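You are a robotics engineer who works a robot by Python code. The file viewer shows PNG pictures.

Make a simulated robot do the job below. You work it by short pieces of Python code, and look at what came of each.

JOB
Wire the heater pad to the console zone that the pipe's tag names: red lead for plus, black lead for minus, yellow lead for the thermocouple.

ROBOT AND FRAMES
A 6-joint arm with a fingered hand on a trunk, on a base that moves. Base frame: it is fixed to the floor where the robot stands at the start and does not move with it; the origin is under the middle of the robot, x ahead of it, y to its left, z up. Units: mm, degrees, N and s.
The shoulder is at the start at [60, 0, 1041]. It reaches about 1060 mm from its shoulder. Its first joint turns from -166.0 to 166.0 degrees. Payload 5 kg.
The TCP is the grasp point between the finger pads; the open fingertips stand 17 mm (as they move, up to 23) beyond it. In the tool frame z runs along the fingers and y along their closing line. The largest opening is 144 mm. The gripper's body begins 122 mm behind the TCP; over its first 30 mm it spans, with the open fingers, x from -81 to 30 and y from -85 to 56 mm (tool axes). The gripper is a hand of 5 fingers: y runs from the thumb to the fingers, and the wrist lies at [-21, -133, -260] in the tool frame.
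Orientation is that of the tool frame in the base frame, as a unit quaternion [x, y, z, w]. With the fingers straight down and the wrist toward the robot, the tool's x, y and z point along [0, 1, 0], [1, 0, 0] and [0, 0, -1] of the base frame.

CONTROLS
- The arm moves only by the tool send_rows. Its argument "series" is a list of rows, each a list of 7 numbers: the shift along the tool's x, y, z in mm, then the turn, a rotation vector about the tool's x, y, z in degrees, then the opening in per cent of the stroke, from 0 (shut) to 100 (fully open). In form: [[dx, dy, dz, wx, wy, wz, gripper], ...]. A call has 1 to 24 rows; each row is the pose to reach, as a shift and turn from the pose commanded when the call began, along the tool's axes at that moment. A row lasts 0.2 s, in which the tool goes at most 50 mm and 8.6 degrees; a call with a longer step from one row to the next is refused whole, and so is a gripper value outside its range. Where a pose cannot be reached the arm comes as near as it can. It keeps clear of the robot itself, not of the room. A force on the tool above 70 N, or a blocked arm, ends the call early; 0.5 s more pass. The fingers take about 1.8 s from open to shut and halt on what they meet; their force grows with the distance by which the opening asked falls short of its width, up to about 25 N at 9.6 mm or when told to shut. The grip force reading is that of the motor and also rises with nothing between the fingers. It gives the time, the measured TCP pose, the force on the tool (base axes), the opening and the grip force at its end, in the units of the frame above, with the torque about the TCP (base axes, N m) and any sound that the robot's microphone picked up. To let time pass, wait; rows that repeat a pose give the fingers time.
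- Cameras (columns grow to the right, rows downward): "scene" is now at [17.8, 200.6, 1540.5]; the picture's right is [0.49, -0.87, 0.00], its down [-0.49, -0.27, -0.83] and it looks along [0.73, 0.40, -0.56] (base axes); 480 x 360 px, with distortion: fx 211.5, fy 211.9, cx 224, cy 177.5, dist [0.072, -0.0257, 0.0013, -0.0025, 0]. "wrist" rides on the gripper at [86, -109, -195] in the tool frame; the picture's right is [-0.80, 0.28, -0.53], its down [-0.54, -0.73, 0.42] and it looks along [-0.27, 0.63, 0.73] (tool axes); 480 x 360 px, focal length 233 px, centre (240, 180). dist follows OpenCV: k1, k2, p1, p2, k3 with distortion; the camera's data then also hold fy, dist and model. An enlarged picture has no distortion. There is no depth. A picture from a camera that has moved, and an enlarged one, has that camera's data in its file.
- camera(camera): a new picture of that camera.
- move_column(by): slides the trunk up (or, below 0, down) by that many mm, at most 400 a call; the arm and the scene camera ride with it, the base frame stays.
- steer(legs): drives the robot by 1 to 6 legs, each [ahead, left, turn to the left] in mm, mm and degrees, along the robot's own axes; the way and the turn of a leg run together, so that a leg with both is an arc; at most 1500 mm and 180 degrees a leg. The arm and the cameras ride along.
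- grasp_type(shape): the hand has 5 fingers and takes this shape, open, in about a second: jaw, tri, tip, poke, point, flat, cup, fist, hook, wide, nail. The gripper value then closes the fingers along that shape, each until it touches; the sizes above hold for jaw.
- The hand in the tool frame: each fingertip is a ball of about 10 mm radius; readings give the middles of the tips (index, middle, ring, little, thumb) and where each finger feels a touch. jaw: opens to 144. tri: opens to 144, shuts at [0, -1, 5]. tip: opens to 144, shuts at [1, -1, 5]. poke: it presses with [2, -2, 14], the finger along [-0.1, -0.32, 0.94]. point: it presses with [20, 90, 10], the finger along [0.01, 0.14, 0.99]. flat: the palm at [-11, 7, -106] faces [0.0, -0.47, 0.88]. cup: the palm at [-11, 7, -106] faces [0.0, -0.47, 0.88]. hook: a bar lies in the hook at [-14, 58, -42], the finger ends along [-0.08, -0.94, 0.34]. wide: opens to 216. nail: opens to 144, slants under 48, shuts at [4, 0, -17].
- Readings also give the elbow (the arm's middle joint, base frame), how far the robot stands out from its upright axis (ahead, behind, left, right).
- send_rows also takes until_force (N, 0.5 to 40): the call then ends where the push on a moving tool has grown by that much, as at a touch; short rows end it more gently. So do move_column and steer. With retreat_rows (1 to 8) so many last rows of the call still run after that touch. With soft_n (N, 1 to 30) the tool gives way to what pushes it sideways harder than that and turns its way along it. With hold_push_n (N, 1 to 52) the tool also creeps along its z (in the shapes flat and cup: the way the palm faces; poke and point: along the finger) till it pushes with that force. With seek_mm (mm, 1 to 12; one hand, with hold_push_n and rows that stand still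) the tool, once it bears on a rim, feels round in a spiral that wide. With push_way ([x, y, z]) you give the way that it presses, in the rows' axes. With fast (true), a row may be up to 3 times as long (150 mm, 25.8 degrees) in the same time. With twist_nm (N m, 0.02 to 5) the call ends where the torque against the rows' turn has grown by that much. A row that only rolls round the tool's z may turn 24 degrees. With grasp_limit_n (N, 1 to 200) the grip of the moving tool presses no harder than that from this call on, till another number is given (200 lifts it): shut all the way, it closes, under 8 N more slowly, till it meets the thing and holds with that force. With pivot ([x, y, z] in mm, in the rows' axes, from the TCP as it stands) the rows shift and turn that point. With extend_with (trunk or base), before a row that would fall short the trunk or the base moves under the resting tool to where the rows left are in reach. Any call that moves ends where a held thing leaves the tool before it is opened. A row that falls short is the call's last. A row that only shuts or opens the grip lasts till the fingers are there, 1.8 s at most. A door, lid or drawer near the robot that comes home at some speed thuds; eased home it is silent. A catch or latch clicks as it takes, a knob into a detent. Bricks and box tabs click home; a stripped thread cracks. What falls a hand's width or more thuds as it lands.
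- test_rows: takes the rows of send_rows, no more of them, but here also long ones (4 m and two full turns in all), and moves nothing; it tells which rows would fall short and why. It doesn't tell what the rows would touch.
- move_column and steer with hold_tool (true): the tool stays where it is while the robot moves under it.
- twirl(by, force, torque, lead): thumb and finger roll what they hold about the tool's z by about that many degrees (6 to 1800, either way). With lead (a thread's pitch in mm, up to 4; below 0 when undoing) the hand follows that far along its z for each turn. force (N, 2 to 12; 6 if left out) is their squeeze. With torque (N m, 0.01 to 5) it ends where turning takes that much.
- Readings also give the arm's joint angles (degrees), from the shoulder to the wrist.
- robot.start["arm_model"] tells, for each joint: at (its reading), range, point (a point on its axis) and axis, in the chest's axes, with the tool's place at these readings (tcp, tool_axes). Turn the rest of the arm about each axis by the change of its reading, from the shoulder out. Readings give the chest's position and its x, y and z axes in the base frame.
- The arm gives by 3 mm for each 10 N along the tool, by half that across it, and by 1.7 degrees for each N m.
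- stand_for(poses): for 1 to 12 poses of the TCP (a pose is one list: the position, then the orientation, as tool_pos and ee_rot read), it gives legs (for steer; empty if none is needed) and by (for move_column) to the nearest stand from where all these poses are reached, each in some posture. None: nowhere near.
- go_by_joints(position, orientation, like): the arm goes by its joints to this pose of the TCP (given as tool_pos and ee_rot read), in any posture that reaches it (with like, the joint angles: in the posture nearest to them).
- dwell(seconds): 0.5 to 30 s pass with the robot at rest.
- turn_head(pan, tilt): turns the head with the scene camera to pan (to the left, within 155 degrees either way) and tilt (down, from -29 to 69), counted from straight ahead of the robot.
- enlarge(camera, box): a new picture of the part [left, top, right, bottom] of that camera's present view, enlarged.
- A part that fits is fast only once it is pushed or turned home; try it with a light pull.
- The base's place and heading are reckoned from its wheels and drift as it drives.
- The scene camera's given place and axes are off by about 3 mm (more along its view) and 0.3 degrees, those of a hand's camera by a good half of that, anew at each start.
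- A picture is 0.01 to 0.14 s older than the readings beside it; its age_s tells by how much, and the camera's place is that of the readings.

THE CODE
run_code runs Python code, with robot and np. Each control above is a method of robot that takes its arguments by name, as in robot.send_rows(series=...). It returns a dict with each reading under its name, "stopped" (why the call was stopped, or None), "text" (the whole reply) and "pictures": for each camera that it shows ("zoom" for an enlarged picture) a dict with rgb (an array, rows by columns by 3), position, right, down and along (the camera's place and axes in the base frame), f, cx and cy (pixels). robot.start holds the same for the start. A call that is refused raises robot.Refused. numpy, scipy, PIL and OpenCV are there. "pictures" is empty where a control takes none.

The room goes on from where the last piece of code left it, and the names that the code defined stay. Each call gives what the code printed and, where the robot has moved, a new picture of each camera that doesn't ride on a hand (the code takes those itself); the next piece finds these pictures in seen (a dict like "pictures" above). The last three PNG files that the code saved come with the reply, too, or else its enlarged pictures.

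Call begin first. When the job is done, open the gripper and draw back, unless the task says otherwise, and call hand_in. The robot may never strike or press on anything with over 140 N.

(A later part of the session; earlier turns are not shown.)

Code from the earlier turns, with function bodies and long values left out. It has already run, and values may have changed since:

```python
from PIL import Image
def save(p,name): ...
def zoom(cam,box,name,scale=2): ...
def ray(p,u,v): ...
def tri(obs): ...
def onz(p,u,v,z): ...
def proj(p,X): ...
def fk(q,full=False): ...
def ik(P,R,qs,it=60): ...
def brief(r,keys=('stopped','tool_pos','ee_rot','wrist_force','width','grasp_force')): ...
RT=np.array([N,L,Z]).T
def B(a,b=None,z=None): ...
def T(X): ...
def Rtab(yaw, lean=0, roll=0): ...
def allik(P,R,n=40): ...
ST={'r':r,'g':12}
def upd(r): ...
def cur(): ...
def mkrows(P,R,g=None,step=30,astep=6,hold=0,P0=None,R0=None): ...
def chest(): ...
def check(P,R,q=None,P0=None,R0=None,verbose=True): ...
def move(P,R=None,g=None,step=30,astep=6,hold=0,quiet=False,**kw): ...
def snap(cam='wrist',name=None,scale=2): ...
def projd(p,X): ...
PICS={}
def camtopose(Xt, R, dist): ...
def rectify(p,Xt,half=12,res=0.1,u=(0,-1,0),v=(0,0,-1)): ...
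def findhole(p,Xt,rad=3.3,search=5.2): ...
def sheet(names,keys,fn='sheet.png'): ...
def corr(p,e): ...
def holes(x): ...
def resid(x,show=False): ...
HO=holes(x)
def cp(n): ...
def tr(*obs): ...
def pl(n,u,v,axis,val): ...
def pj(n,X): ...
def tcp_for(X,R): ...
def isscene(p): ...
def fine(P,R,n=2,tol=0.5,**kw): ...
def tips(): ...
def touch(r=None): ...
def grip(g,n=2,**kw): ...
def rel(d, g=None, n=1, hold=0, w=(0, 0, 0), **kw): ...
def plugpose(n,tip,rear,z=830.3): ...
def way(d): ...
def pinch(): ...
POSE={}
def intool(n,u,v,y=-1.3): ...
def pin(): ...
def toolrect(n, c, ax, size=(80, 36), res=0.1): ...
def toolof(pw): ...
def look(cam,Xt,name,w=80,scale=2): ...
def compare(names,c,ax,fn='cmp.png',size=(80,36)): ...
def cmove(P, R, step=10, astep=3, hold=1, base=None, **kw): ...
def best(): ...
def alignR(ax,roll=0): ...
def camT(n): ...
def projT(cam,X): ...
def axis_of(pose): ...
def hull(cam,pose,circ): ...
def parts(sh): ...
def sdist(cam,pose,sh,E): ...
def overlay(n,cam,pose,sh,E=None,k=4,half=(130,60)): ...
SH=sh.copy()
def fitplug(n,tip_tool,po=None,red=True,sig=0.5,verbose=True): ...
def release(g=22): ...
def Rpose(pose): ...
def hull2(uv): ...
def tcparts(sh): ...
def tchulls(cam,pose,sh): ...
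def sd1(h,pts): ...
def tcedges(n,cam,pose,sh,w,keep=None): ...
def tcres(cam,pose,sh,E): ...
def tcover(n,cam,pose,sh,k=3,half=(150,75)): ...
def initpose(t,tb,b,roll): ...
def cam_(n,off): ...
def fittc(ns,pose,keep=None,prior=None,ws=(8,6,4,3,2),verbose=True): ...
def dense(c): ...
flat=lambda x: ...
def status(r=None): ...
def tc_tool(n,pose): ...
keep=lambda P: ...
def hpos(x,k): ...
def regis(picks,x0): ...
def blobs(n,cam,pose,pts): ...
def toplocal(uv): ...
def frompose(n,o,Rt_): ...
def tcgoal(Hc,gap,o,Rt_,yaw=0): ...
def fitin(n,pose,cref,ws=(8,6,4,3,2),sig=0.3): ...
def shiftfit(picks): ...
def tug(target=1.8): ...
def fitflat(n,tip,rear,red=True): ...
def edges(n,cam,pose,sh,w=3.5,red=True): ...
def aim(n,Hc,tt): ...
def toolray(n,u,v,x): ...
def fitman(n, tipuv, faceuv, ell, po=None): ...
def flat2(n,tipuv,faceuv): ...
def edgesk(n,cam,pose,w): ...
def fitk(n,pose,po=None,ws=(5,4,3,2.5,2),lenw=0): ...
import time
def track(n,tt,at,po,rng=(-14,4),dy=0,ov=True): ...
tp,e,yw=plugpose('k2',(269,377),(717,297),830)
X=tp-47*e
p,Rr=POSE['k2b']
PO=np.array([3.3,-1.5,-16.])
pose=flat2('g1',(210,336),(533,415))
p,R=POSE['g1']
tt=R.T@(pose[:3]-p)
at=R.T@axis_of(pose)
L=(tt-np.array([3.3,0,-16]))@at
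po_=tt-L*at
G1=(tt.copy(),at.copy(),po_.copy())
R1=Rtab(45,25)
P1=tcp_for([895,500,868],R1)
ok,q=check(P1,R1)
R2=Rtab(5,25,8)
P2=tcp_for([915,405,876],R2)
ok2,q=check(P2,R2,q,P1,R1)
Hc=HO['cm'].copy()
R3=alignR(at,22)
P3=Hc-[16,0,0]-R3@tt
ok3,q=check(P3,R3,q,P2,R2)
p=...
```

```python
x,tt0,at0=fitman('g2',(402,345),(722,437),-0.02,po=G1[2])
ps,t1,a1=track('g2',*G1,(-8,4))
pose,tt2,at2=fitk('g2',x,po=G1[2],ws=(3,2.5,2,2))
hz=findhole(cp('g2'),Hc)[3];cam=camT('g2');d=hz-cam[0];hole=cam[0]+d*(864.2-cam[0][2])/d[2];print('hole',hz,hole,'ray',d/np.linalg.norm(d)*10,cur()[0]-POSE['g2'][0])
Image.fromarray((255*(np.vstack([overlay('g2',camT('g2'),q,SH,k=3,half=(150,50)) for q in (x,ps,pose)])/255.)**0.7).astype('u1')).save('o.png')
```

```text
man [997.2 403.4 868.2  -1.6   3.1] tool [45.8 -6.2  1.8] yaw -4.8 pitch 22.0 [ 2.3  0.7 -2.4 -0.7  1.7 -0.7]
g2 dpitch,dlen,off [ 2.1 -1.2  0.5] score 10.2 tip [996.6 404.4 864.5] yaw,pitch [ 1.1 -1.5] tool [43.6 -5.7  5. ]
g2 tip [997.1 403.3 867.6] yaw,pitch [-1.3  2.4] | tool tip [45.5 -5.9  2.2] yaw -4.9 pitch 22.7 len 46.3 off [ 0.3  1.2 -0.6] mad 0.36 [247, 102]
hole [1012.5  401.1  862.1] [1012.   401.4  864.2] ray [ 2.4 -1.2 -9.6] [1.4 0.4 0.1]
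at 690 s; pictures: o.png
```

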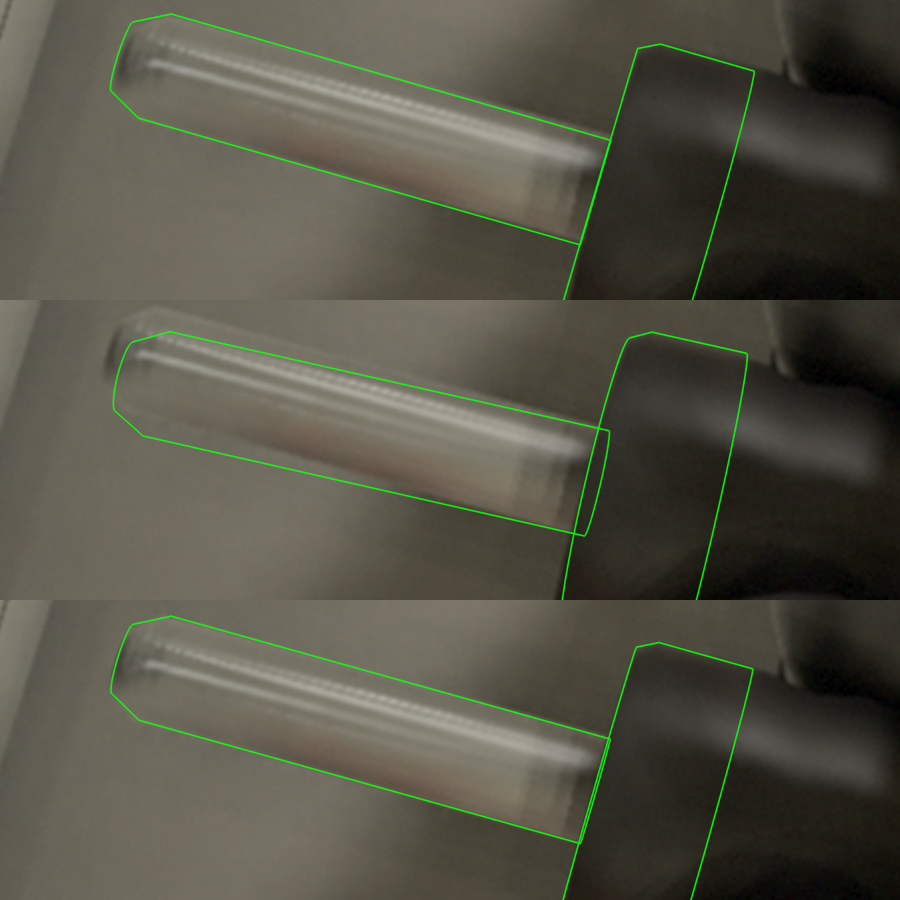

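```python
Hc=np.array([1012.0,401.4,864.2]);tt=tt2+np.array([0.3,0.2,-0.5]);at=(tt-G1[2]-[0.3,1.2,-0.6]);at/=np.linalg.norm(at)
R=alignR(at,22);P=Hc-[5,0,0]-R@tt
cmove(P,R,step=5,astep=2,hold=1,base=POSE['g2'])
p,R_=cur();look('wrist',p+R_@np.array([40,-4,0]),'g3',w=80)
p,R_=POSE['g3'];e=R_@at;t0=time.time()
ps,t1,a1=fitk('g3',np.r_[p+R_@tt,np.degrees(np.arctan2(e[1],e[0])),np.degrees(np.arcsin(e[2]))],po=G1[2],ws=(4,3,2));print(time.time()-t0)
hz=findhole(cp('g3'),Hc)[3];cam=camT('g3');d=hz-cam[0];hole=cam[0]+d*(864.2-cam[0][2])/d[2];D=hole-ps[:3];print('hole',hole,'D',D,'in-hand change',t1-tt)
if np.abs(t1-tt).max()<2.5 and abs(D[1])<3 and abs(D[2])<3.5:
    dz=D[2]+0.2;db=D[1]
    R_=cur()[1];rows=[]
    for v in [(0.5,db,dz),(2,db,dz)]+[(2+2*k,db,dz) for k in range(1,9)]:
        rows.append([*map(float,R_.T@np.array(v)),0,0,0,0])
    r=upd(robot.send_rows(series=rows,until_force=3));status();touch()
    p,R_=cur();look('wrist',p+R_@np.array([30,-4,-4]),'g4',w=80)
```

```text
t 691.0 pos [962.3 409.7 847.5] yaw/roll/lean [-8.6 21.8 20.3] F [ 0.6 -0.9 -0.2] w 11.7 gf 9.9 q [-12.  29.  68. -48.  88. 100.] 
g3 tip [1005.7  402.4  862.9] yaw,pitch [-2.3  1.4] | tool tip [46.3 -6.4  0.8] yaw -6.3 pitch 21.2 len 46.6 off [ 0.1  0.5 -0.2] mad 0.29 [119, 65]
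1.3134081363677979
hole [1011.7  402.6  864.2] D [5.9 0.2 1.3] in-hand change [ 0.5 -0.7 -0.9]
t 692.9 pos [968.8 409.  849.4] yaw/roll/lean [-8.6 21.8 20.3] F [-0.9 -0.2  0. ] w 12.0 gf 12.5 q [-12.  30.  66. -48.  89.  99.] STOP:stopped in row 6: the force on the tool changed by as much as was asked; the commanded pose now lies on the row's line, as far along as the tool got
['touch: [[3.7, 7.4, -16.6], -, -, -, [3.1, -10.2, -16.2]]']
at 693 s; pictures: scene, g3.png, o.png, g4.png
```

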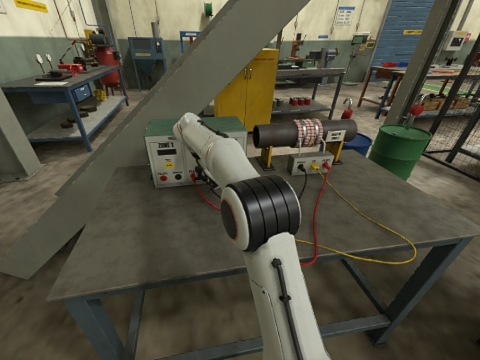

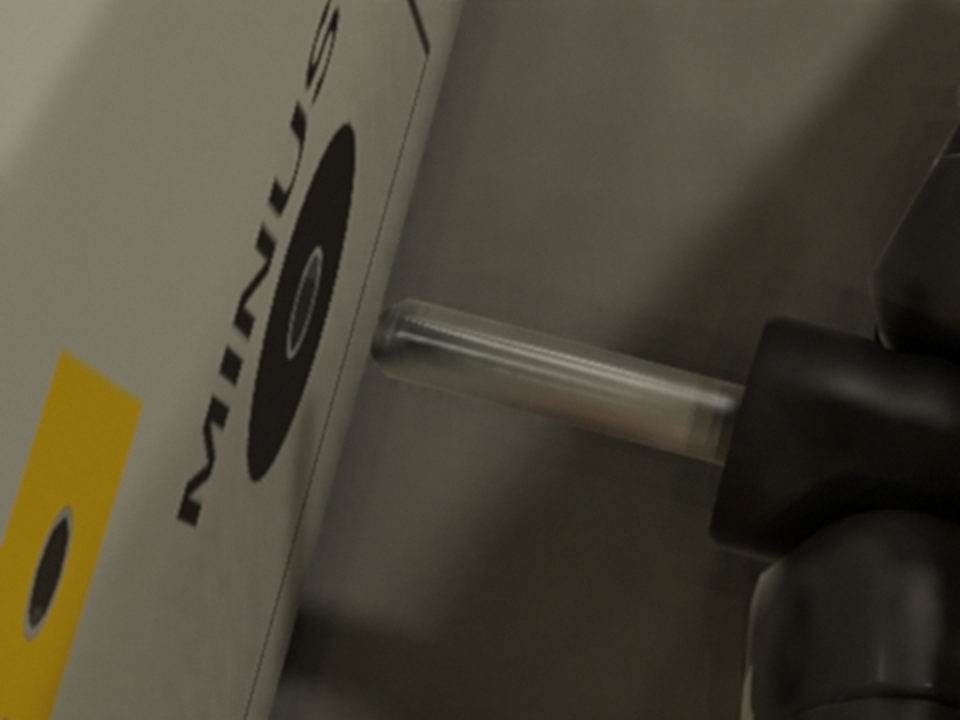

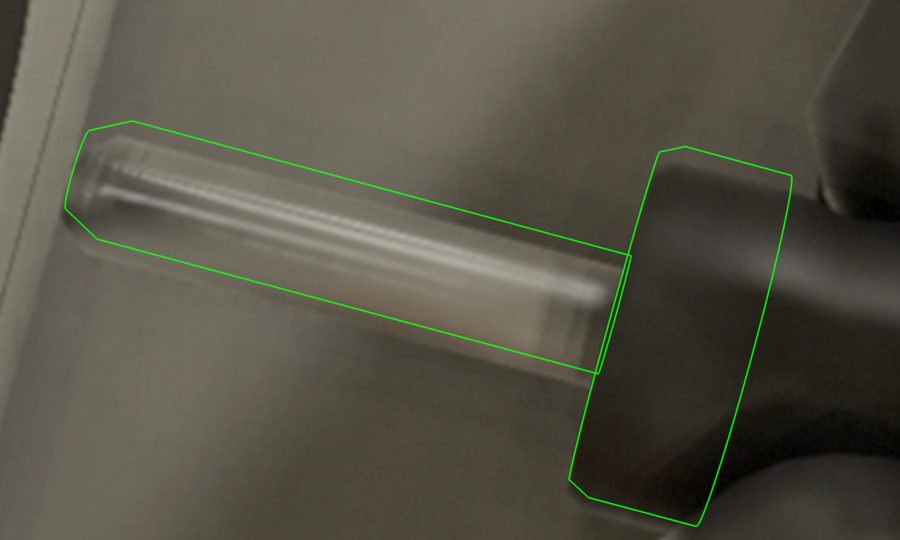

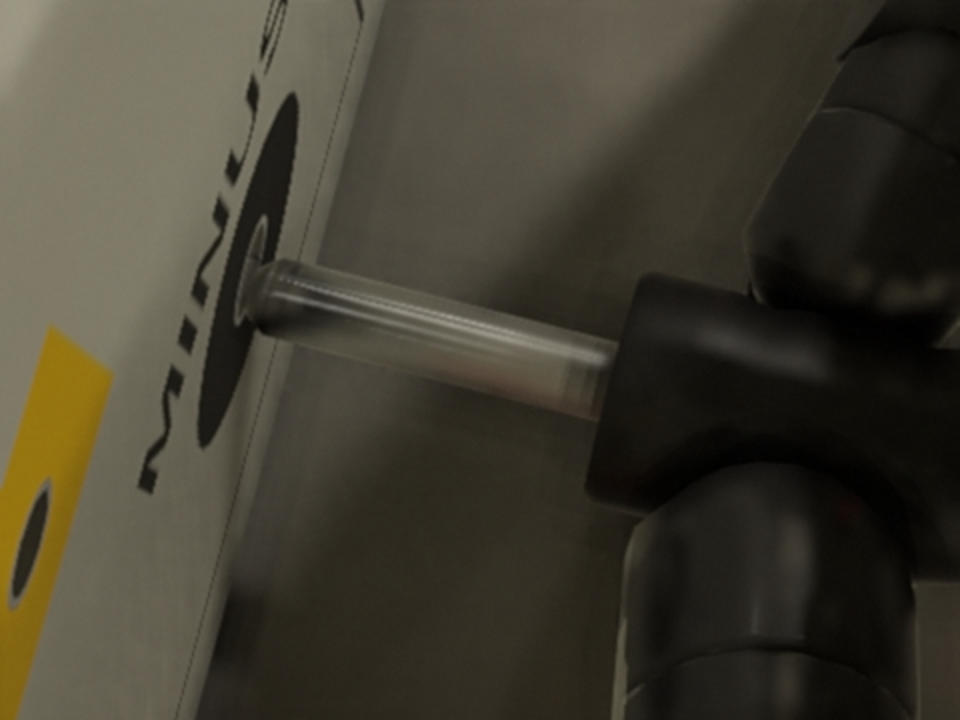

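```python
x,tt0,at0=fitman('g4',(247,288),(610,385),-0.01,po=G1[2])
pose,t2,a2=fitk('g4',x,po=G1[2],ws=(2.5,2,2))
hole=pl('g4',251,268,2,864.2);print(hole,hole-x[:3],hole-pose[:3])
print(pl('g4',247,288,0,hole[0]),pl('g4',204,447,2,864.2),pl('g4',293,93,2,864.2))
im=PICS['g4']['rgb'][90:190,80:180];Image.fromarray((255*(im/255.)**0.6).astype('u1')).resize((800,800),Image.BICUBIC).save('z.png')
```

```text
man [1011.2  403.1  864.3   -2.3    0.6] tool [45.6 -7.2  1.5] yaw -6.1 pitch 21.9 [ 2.6  0.8 -2.7 -0.7  2.  -0.9]
g4 tip [1010.8  403.4  865.7] yaw,pitch [-1.6  2.5] | tool tip [45.5 -7.9  0.3] yaw -7.5 pitch 20.4 len 45.8 off [ 0.4  1.2 -0.5] mad 0.12 [312, 119]
[1011.6  401.5  864.2] [ 0.4 -1.6 -0.1] [ 0.8 -1.9 -1.5]
[1011.6  403.   863.4] [1011.5  415.6  864.2] [1012.   387.3  864.2]
at 693 s; pictures: o.png, z.png
```

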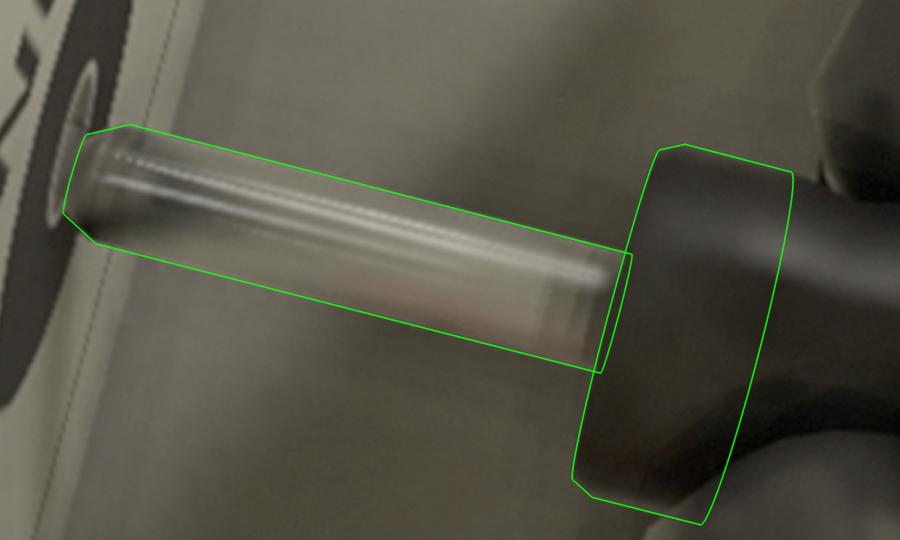

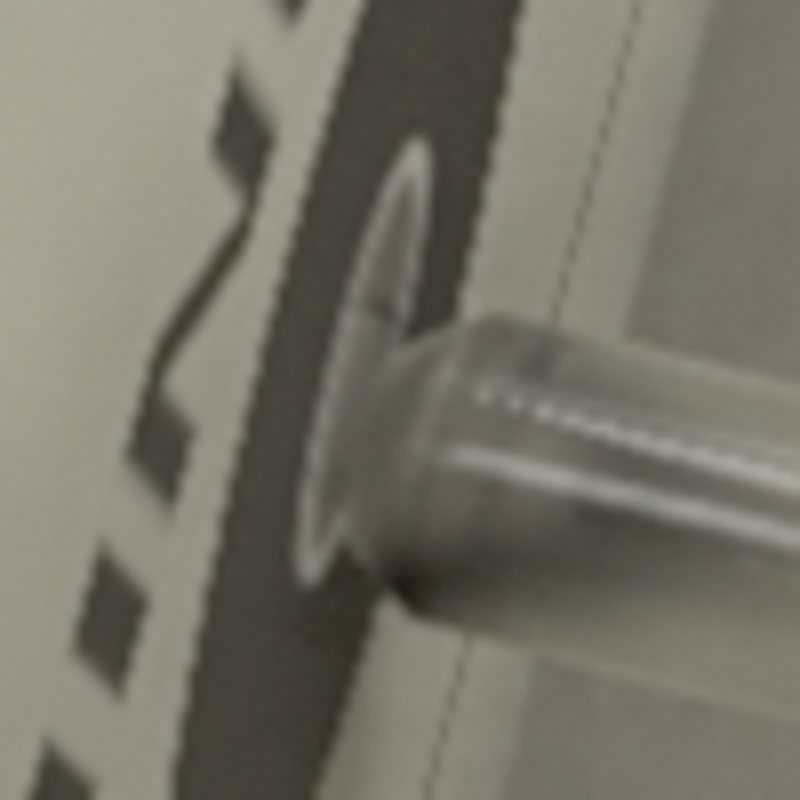

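```python
R_=cur()[1];db=-2.0;dz=-0.6
rows=[[*map(float,R_.T@np.array(v)),0,0,0,0] for v in [(-2.5,0,0),(-2.5,db,dz),(-2,db,dz)]]
upd(robot.send_rows(series=rows));status()
r=rel([14,0,0],n=9,until_force=3.5);touch()
p,R_=cur();look('wrist',p+R_@np.array([30,-4,-4]),'g5',w=80)
```

```text
t 693.7 pos [966.6 408.3 848.9] yaw/roll/lean [-8.5 21.8 20.3] F [0.7 1.  0.7] w 12.0 gf 13.0 q [-12.  30.  67. -48.  89.  99.] 
t 695.1 pos [968.4 408.3 848.5] yaw/roll/lean [-8.8 21.7 20.4] F [-3.4  0.2  0.1] w 12.5 gf 18.7 q [-12.  30.  66. -48.  89.  99.] STOP:stopped in row 4: the force on the tool changed by as much as was asked; the commanded pose now lies on the row's line, as far along as the tool got
['touch: [[5.5, 10.3, -15.4], -, -, -, [2.9, -10.4, -17.1]]']
at 695 s; pictures: scene, g5.png
```

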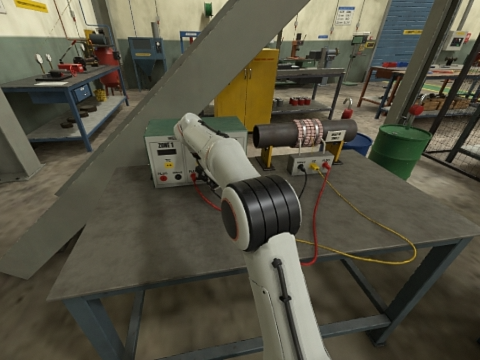

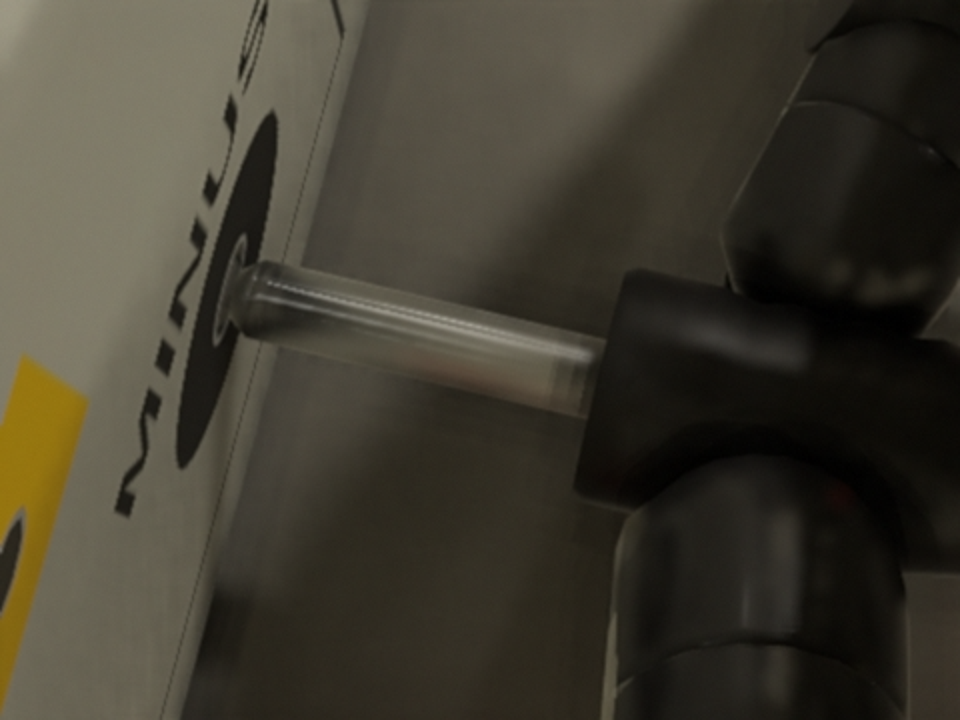

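```python
x,tt0,at0=fitman('g5',(228,291),(598,380),0.0,po=G1[2])
pose,t2,a2=fitk('g5',x,po=G1[2],ws=(2.5,2,2))
hole=pl('g5',230,290,2,864.2);print(hole,hole-x[:3],hole-pose[:3],cur()[0]-POSE['g5'][0])
pz=look('wrist',hole,'g6',w=24)
im=pz['rgb'];Image.fromarray((255*(im/255.)**0.55).astype('u1')).resize((960,720),Image.BICUBIC).save('g6.png')
print(ST['r']['torque'],T(ST['r']['torque']))
look('scene',hole,'s2',w=30)
```

```text
man [1012.5  402.5  864.3   -0.8    1.7] tool [46.  -8.   0.9] yaw -7.9 pitch 21.6 [ 4.   1.1 -4.2 -1.   2.8 -1.4]
g5 tip [1012.8  402.5  864.9] yaw,pitch [-0.8  2.8] | tool tip [46.4 -8.3  0.5] yaw -8.3 pitch 20.5 len 46.8 off [ 0.3  0.8 -0.4] mad 0.23 [305, 43]
[1012.7  402.3  864.2] [ 0.2 -0.1 -0.1] [-0.1 -0.2 -0.7] [-0.9  1.2  1.2]
[0.04, -0.07, 0.0] [ 0.  -0.1  0. ]
at 695 s; pictures: o.png, g6.png, s2.png
```

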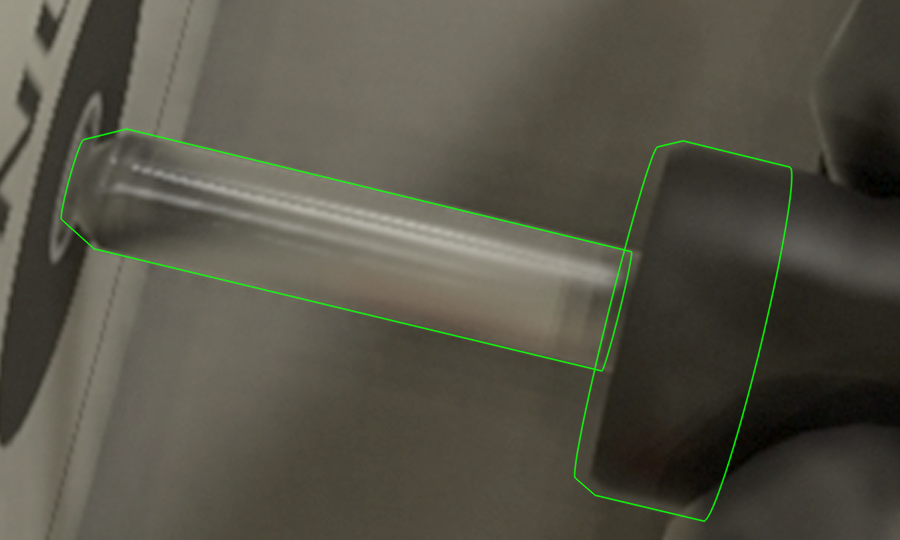

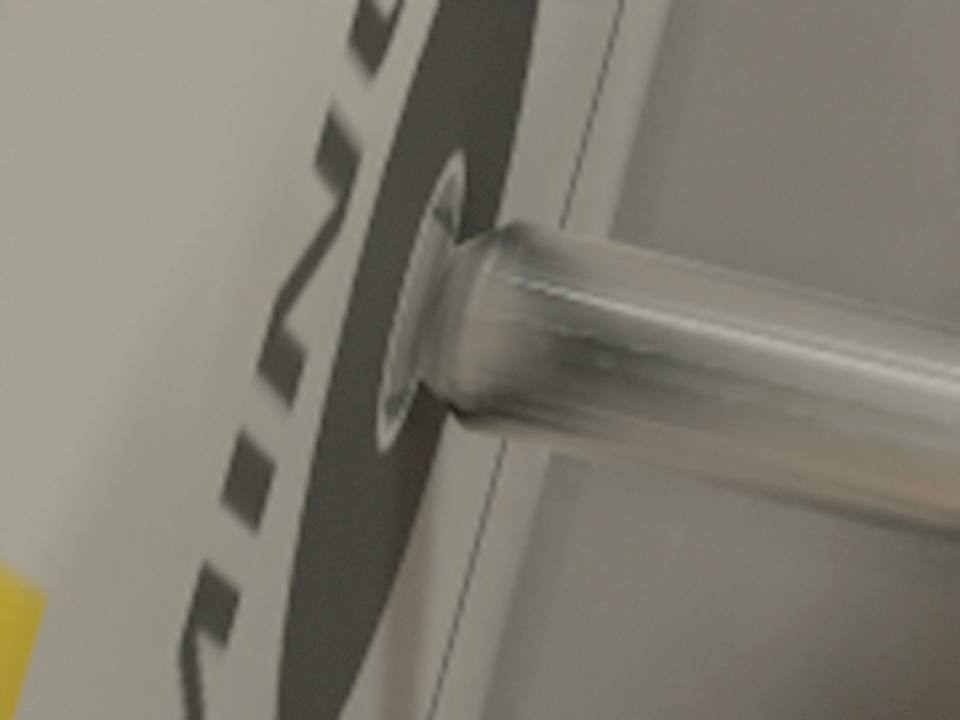

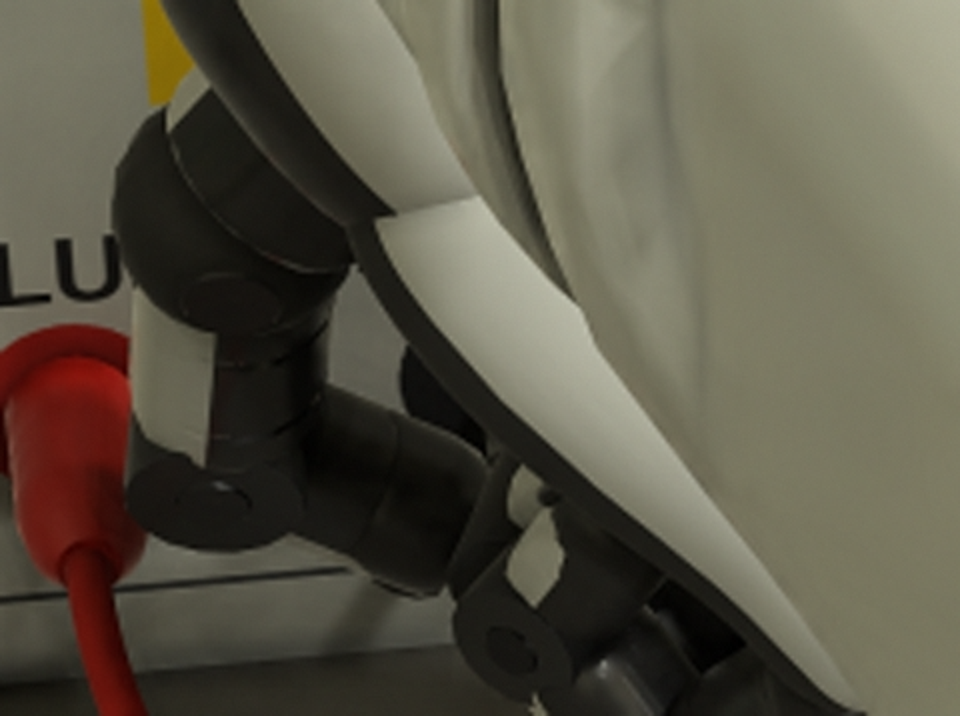

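```python
R_=cur()[1];db=-0.2;dz=2.3
rows=[[*map(float,R_.T@np.array(v)),0,0,0,0] for v in [(-3.5,0,0),(-3.5,db,dz),(-3,db,dz)]]
upd(robot.send_rows(series=rows));status()
r=rel([14,0,0],n=9,until_force=3.5);touch()
p,R_=cur();look('wrist',p+R_@np.array([30,-4,-4]),'g7',w=80)
```

```text
t 695.9 pos [967.4 407.  852.6] yaw/roll/lean [-8.4 21.9 20.3] F [ 0.1  0.1 -0.4] w 12.4 gf 20.1 q [-12.  30.  67. -48.  89.  99.] 
t 698.5 pos [979.  406.9 851. ] yaw/roll/lean [-8.4 21.9 20.3] F [-0.3  0.5  0.2] w 12.3 gf 19.6 q [-12.  32.  63. -48.  90.  98.] STOP:stopped in row 9: the force on the tool changed by as much as was asked; the commanded pose now lies on the row's line, as far along as the tool got
['touch: [[5.1, 8.0, -15.8], -, -, -, [4.1, -10.0, -15.3]]']
at 698 s; pictures: scene, g7.png
```

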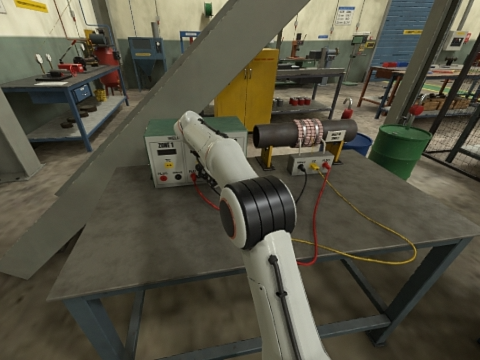

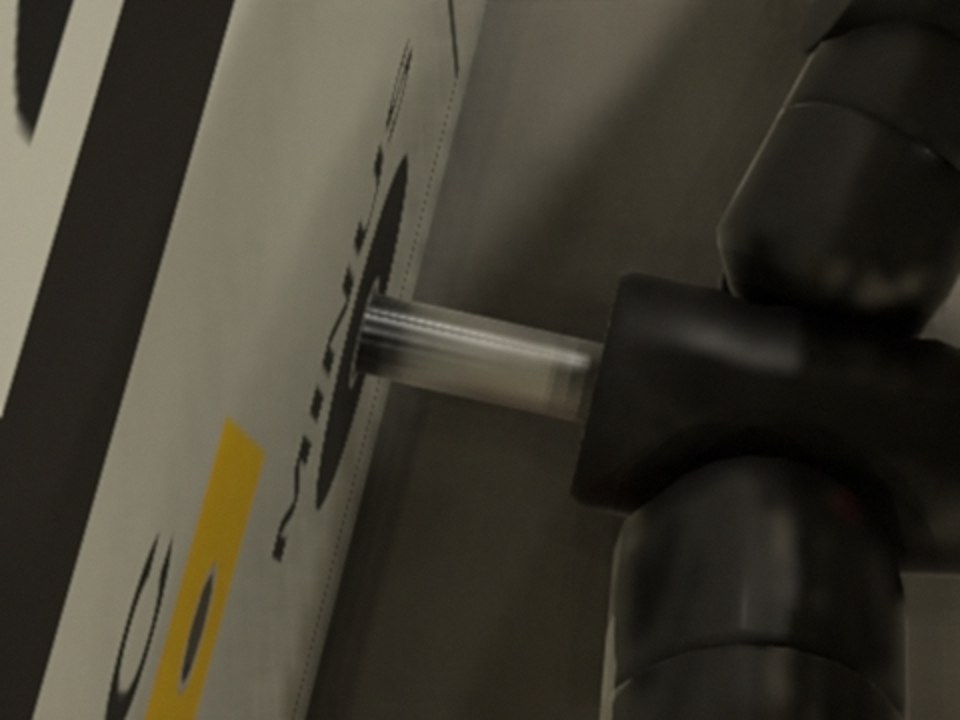

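```python
p,R_=cur();print('camera',p+R_@np.array([86,-109,-195.]))
Rn=Rtab(-6,25,22)
from scipy.spatial.transform import Rotation as Rot
w=np.degrees(Rot.from_matrix(R_.T@(R_@Rot.from_euler('y',4.5,degrees=True).as_matrix())).as_rotvec())
for s in (1,-1):
    Rn=R_@Rot.from_euler('y',4.5*s,degrees=True).as_matrix();print(s,p+R_@G1[2]+Rn@(np.array([86,-109,-195.])-G1[2]))
s=1 if (R_@Rot.from_euler('y',4.5,degrees=True).as_matrix()@np.array([0,0,-1.]))[0]<(R_@np.array([0,0,-1.]))[0] else -1
d=R_.T@np.array([2,0,0.])
rows=[[*map(float,d*k/5),0,4.5*s*k/5,0,0] for k in range(1,6)]
upd(robot.send_rows(series=rows,pivot=[4.0,-1.0,-16.0],grasp_limit_n=12));status();touch()
r=rel([9,0,0],n=9,until_force=16,grasp_limit_n=25);touch()
p,R_=cur();print('camera',p+R_@np.array([86,-109,-195.]));look('wrist',p+R_@np.array([22,-4,-6]),'g8',w=80)
```

```text
camera [ 994.9  426.7 1089. ]
1 [ 979.6  428.7 1089.6]
-1 [1010.2  425.1 1087.3]
t 699.9 pos [981.2 406.2 851.6] yaw/roll/lean [-8.4 21.9 24.9] F [-2.1  0.2 -0.4] w 12.5 gf 12.7 q [-13.  30.  68. -48.  84. 105.] 
['touch: [[2.5, 8.3, -15.6], -, -, -, [3.5, -9.8, -16.1]]']
t 702.0 pos [987.8 407.8 851.9] yaw/roll/lean [-8.5 22.  24.6] F [-8.   0.8  0. ] w 11.6 gf 25.1 q [-13.  31.  66. -49.  85. 104.] 
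['touch: [[3.1, 9.7, -15.7], -, -, -, [2.7, -10.2, -15.0]]']
camera [ 987.9  429.2 1090.3]
at 702 s; pictures: scene, g8.png
```

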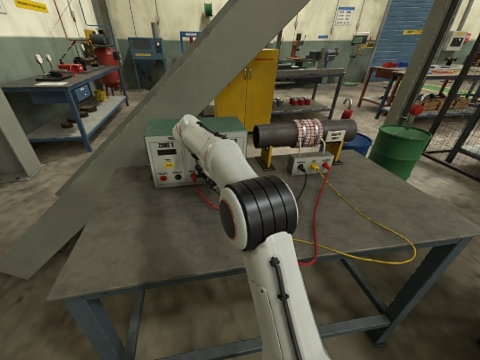

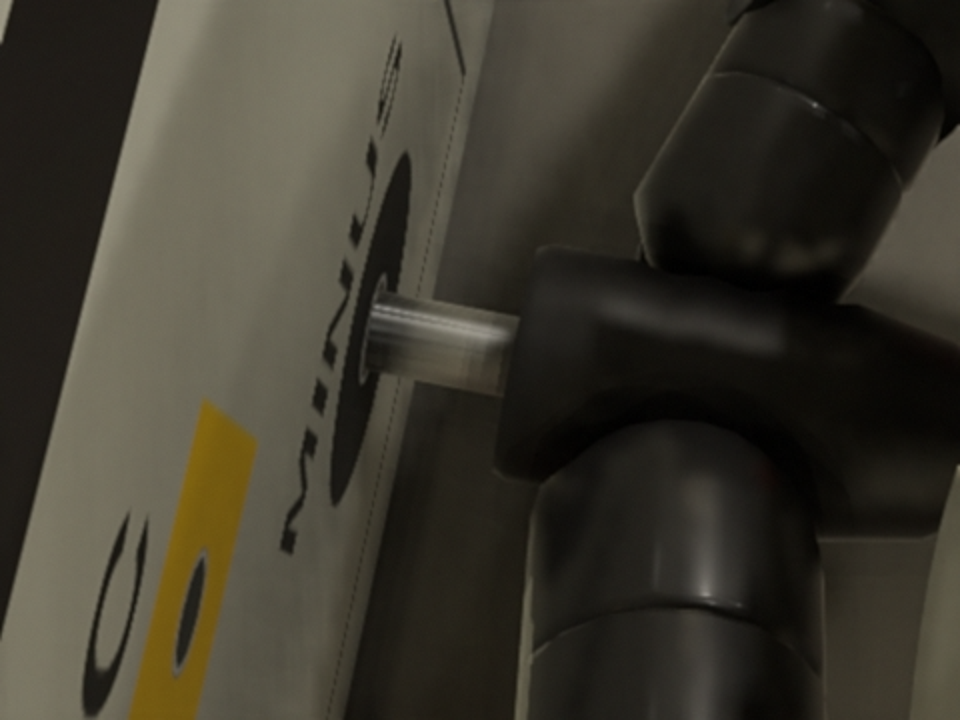

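```python
r=rel([16,0,0],n=16,until_force=14,grasp_limit_n=25);touch()
p,R_=cur();look('wrist',p+R_@np.array([18,-4,-8]),'g9',w=80)
```

```text
t 705.6 pos [1002.1  406.9  853. ] yaw/roll/lean [-8.8 22.2 24.8] F [-18.1  -1.   -0.2] w 11.7 gf 25.3 q [-12.  34.  62. -49.  86. 103.] 
  !! heard: snap
['touch: [[3.1, 9.4, -16.0], -, -, -, [2.4, -9.6, -16.1]]', 'heard: snap']
at 706 s; pictures: scene, g9.png
```

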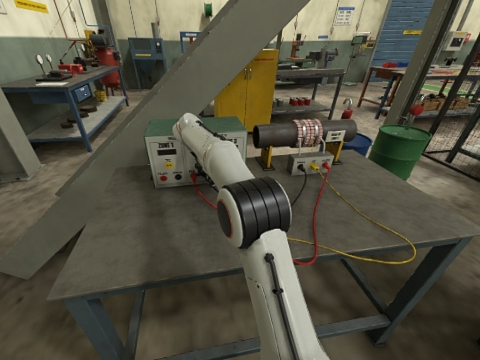

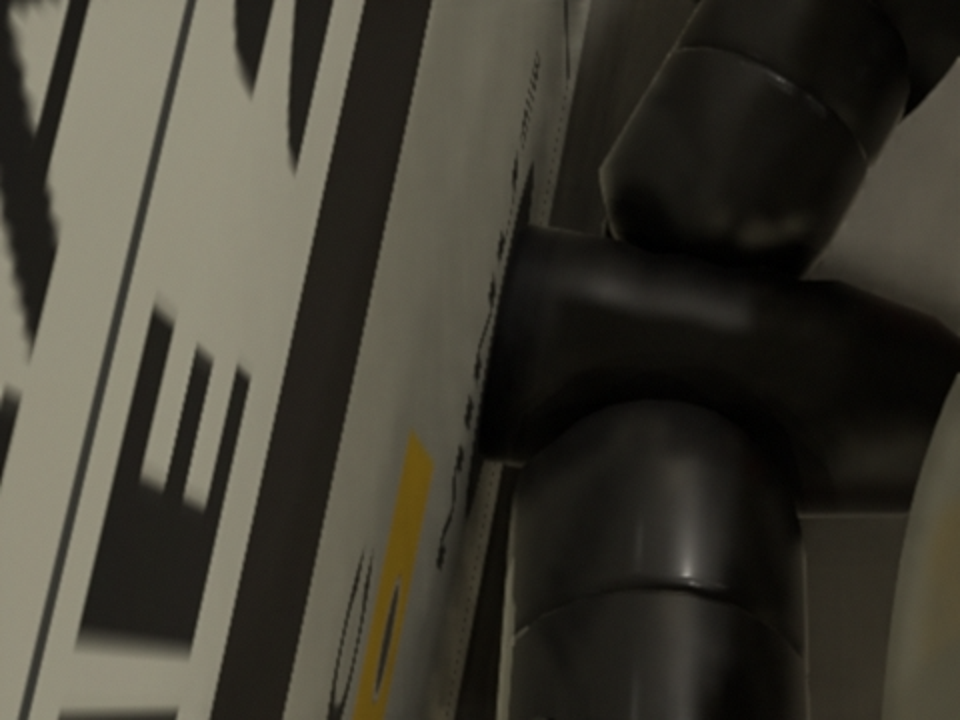

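```python
tug(2.5)
release(18)
R=cur()[1];up=R@np.array([0,0,-1.]);print(up)
rel(up*28+np.array([-3,0,0]),n=5,until_force=3);touch()
rel([-50,0,30],n=5)
R=Rtab(20,25);check([880,390,930],R);move([880,390,930],R,g=24,step=15)
look('wrist',[1000,431,880],'chk',w=140);snap('scene','s.png');snap('wrist','w.png')
```

```text
t 706.7 pos [1002.1  406.5  853.1] yaw/roll/lean [-8.6 22.  24.8] F [-7.   0.7  1.5] w 11.3 gf 25.1 q [-12.  33.  62. -49.  86. 103.] 
t 707.8 pos [1000.9  406.9  851.5] yaw/roll/lean [-8.5 22.  24.7] F [-0.3  1.1  2.4] w 11.2 gf 25.1 q [-12.  33.  62. -49.  86. 103.] 
t 708.9 pos [1000.8  407.1  851.4] yaw/roll/lean [-8.5 22.  24.7] F [ 0.1 -0.7  2.7] w 11.2 gf 25.1 q [-12.  33.  62. -49.  86. 103.] 
t 710.0 pos [1000.5  406.9  851.5] yaw/roll/lean [-8.4 22.  24.6] F [ 3.7 -0.   1.4] w 10.5 gf 24.7 q [-12.  33.  62. -49.  86. 103.] 
t 710.5 pos [1000.5  407.1  851.3] yaw/roll/lean [-8.5 22.  24.7] F [ 5.3 -0.1  2.7] w 10.4 gf 24.5 q [-12.  33.  62. -49.  86. 103.] 
t 713.2 pos [1000.7  405.5  852.7] yaw/roll/lean [-8.5 22.  24.7] F [ 0.7 -0.   0.6] w 26.9 gf 0.1 q [-12.  33.  63. -49.  86. 103.] 
[]
[-0.5 -0.3  0.8]
t 714.9 pos [982.9 399.5 875.1] yaw/roll/lean [-8.4 22.  24.6] F [-0.   1.1 -0.3] w 26.9 gf 0.1 q [-12.  29.  65. -49.  88. 102.] 
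[]
t 716.4 pos [932.3 398.3 905.8] yaw/roll/lean [-8.4 22.  24.6] F [ 0.  -0.5 -0.8] w 26.9 gf 0.1 q [-13.  20.  74. -50.  88. 102.] 
path ok True end q [-17.6   4.9  95.2 -62.   71.7  91. ] max step 1.1
t 718.0 pos [881.6 391.  928.5] yaw/roll/lean [19.8 -0.3 24.8] F [0.8 1.2 0.1] w 31.9 gf 0.0 q [-18.   5.  95. -62.  72.  91.]
at 718 s; pictures: scene, chk.png, s.png, w.png
```

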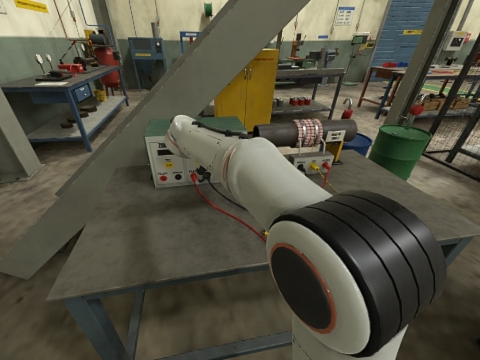

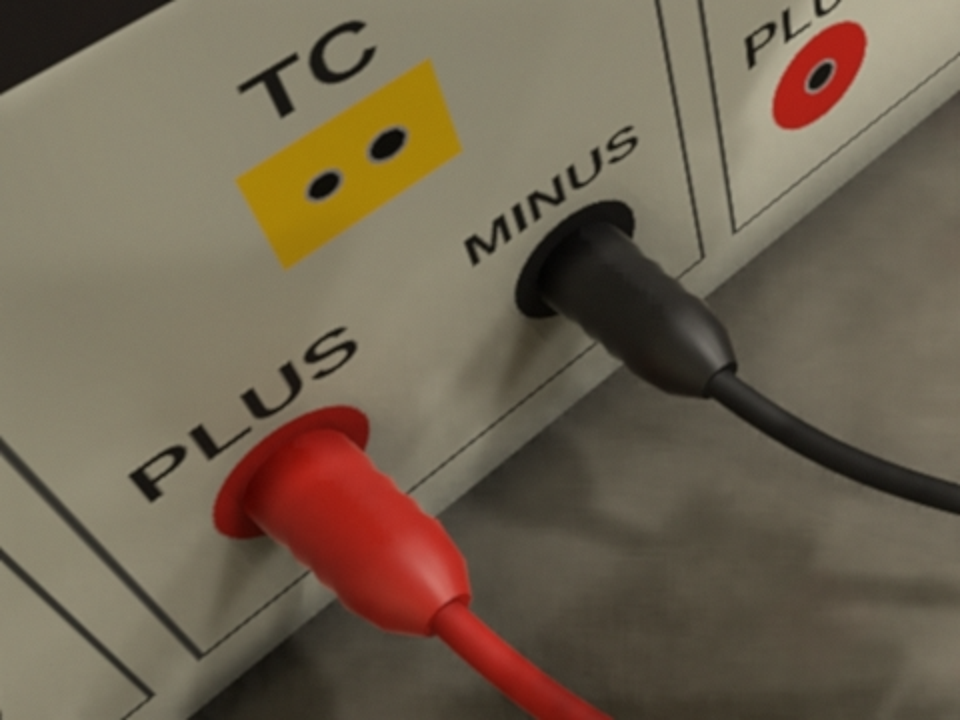

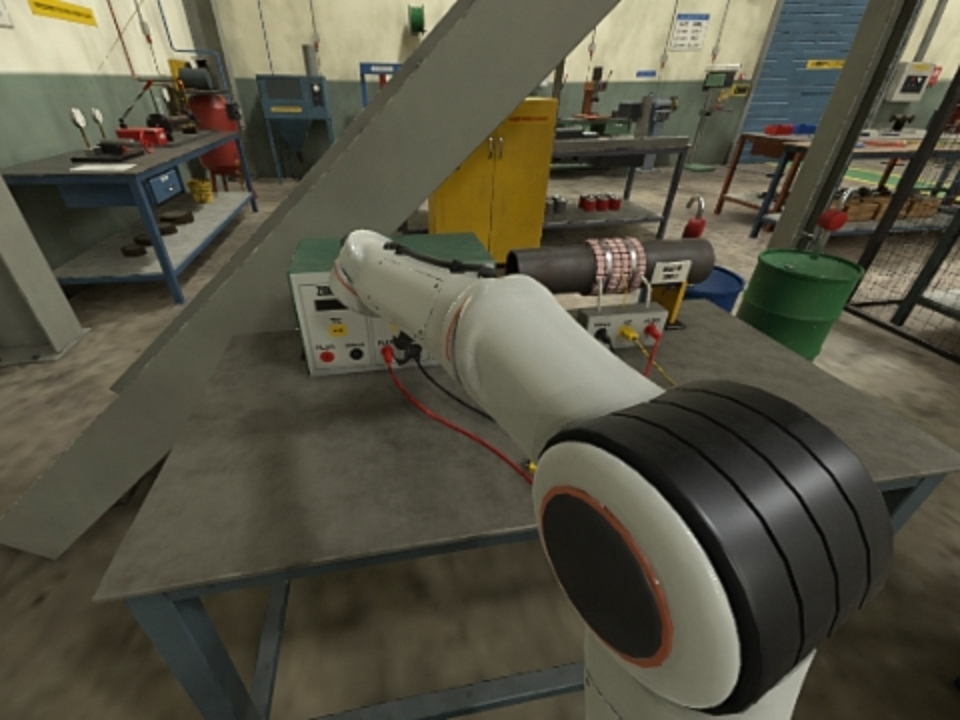

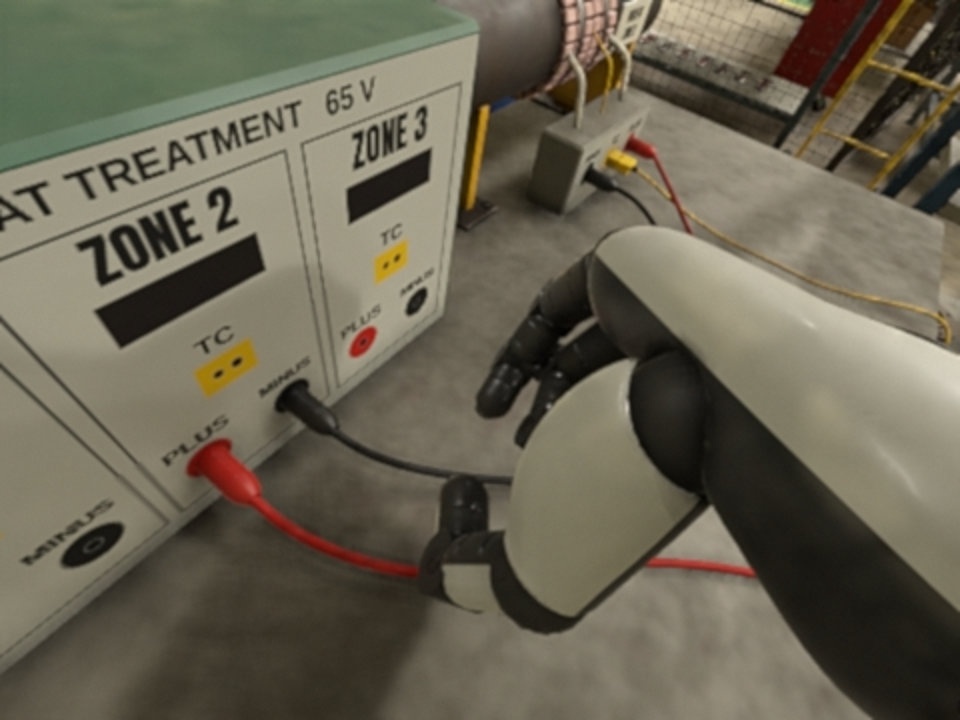

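```python
R=Rtab(20,22);check([900,600,930],R);move([880,600,950],R,step=25)
snap('scene','s.png');look('scene',[690,200,825],'s1',w=60)
```

```text
path ok True end q [-36.3  26.9  65.1 -71.9  98.   87.8] max step 2.2
t 720.3 pos [880.1 599.7 950.9] yaw/roll/lean [19.8  0.3 22.4] F [-0.  -0.3 -1. ] w 31.9 gf 0.2 q [-37.  23.  67. -73. 100.  87.] 
at 720 s; pictures: scene, s.png, s1.png
```

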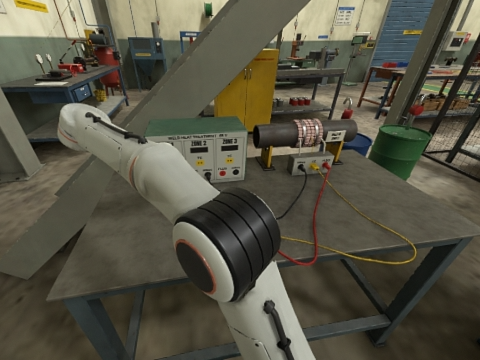

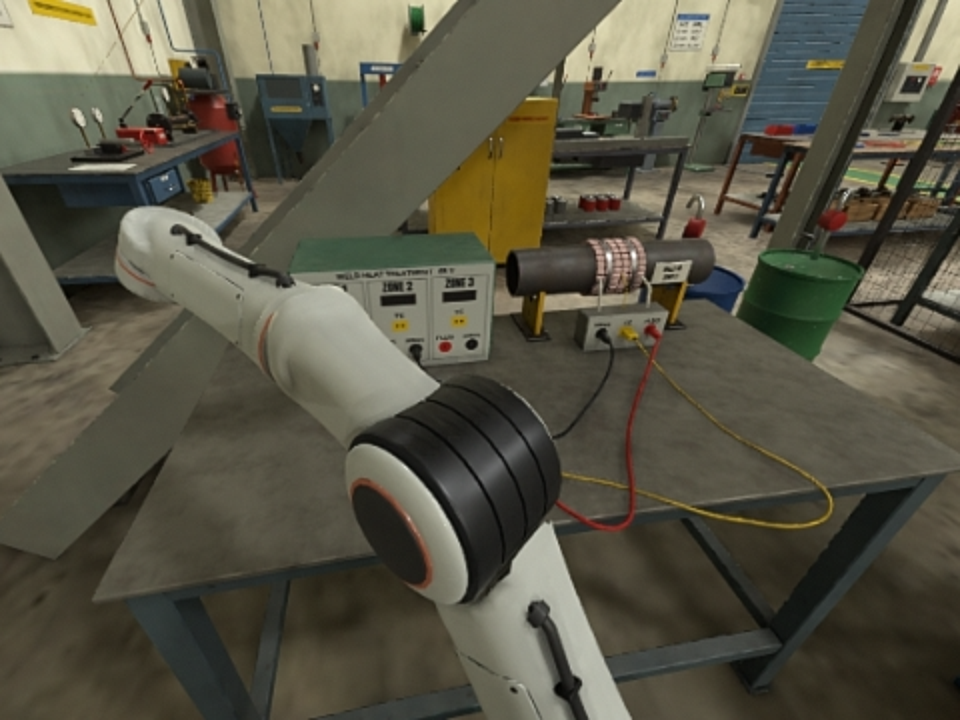

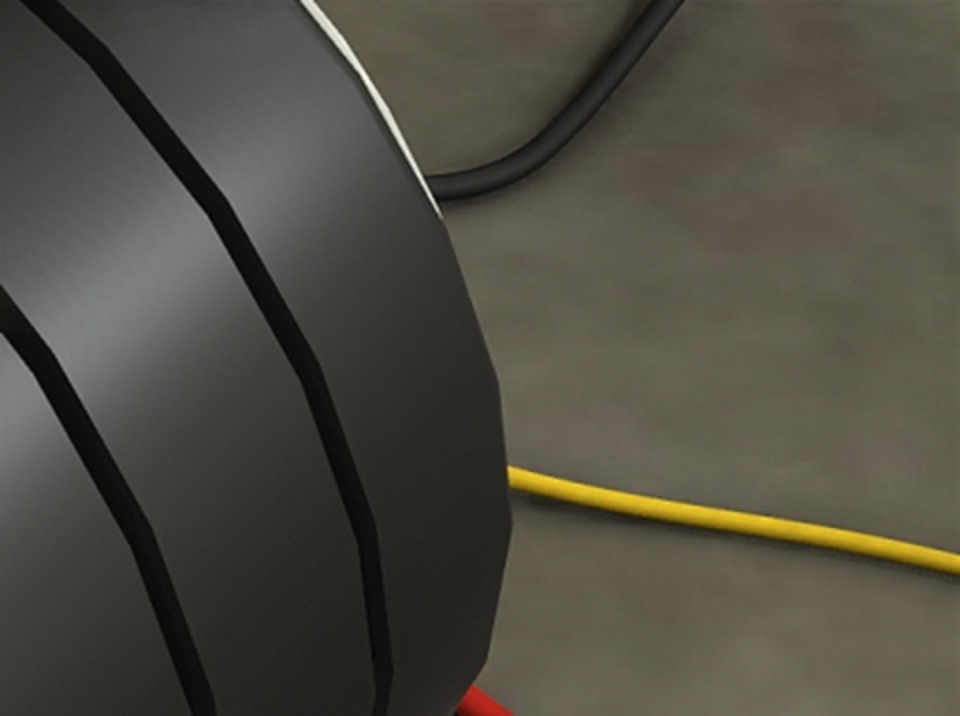

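```python
PO=np.array([3.3,-1,-16.])
def pose7(P,R): return [*map(float,B(P)),*map(float,Rot.from_matrix(RT@R).as_quat())]
Rg=Rtab(68,22);Pg=tcp_for([675,215,830],Rg)
check(Pg,Rg)
print(robot.test_rows(series=mkrows(Pg,Rg,None,40,8,0))['text'])
Ri=Rtab(0,22);Pi=tcp_for([995,431.5,924.2],Ri)
r_=robot.stand_for(poses=[pose7(Pg,Rg),pose7(Pg+[0,0,60],Rg),pose7(Pi,Ri)]);print(r_['text'] if isinstance(r_,dict) else r_)
print(chest()[0],T(chest()[0]))
# own check from stands further back
def check_at(P,R,da,db,q,P0,R0,dz=0):
    return check(np.array(P)-[da,db,dz],R,q,np.array(P0)-[da,db,dz],R0)
for da in (-60,-90,-120,-150):
    print(da);p0,r0=cur();ok,q=check(p0-[da,0,0]+[-100,0,0],r0,verbose=False)
    ok,q=check_at(Pg,Rg,da,0,q,p0+[-100,0,0],r0);ok,q=check_at(Pi,Ri,da,0,q,Pg,Rg)
```

```text
path ok True end q [ 33.5 -19.6 135.   32.   43.3 -44.1] max step 15.7
every row is in reach
fingertips at the last pose, as now bent (base frame): [[593.0, 429.0, 832.0], [557.0, 397.0, 873.0], [553.0, 372.0, 875.0], [550.0, 353.0, 878.0], [536.0, 430.0, 833.0]]
legs: [[0.0, 75.0, 0.0]]
by: 200.0
[ 72.8 375.2 841.3] [195.  328.7 841.3]
-60
path ok True end q [ 28.2 -10.7 127.3  31.8  38.4 -38.1] max step 14.7
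path ok False end q [-19.1  50.8  31.1 -75.7 108.2  79. ] max step 17.1
-90
path ok True end q [ 26.   -6.3 123.1  31.1  36.8 -35.2] max step 14.3
path ok False end q [-18.4  65.4   5.4 -80.9 121.   65.5] max step 26.6
-120
path ok True end q [ 24.2  -2.  118.7  30.   35.7 -32.3] max step 13.8
path ok False end q [-17.7  67.8   2.  -78.6 120.2  65.9] max step 30.1
-150
path ok True end q [ 22.6   2.2 113.9  28.5  35.1 -29.4] max step 13.1
path ok False end q [-17.1  57.7  22.  -69.7 107.   79.2] max step 16.0
at 720 s; pictures: scene
```

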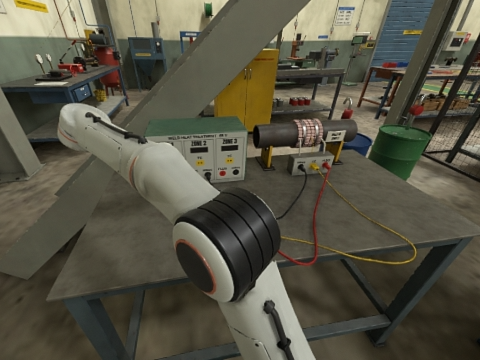

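```python
def go(P,R,step=20,astep=5,**kw):
    rows=mkrows(P,R,None,step,astep,0)
    t=robot.test_rows(series=rows[:24])['text'].split('\n')[0]
    if 'every row' not in t: print('NOT GOING:',t);return None
    return move(P,R,step=step,astep=astep,**kw)
go([790,330,950],Rtab(40,22),step=22)
go([680,200,895],Rtab(66,22),step=14,astep=3)
PICS['w']=snap('wrist','w.png');POSE['w']=toolof(PICS['w']);print(ST['r']['elbow'],ST['r']['chest position'])
look('wrist',[680,230,827],'y1',w=120)
```

```text
t 723.9 pos [790.6 330.3 950.5] yaw/roll/lean [40.3 -0.1 22.1] F [0.2 0.3 0.1] w 31.9 gf 0.0 q [ -5. -15. 112. -40.  55.  59.] 
t 727.1 pos [677.6 200.9 897.6] yaw/roll/lean [66.   0.3 21.9] F [-0.7 -0.1 -0.4] w 31.9 gf 0.2 q [ 35. -22. 125.  19.  55. -35.] 
[38.1, 418.7, 1183.0] [72.9, 373.8, 841.7]
at 727 s; pictures: scene, w.png, y1.png
```

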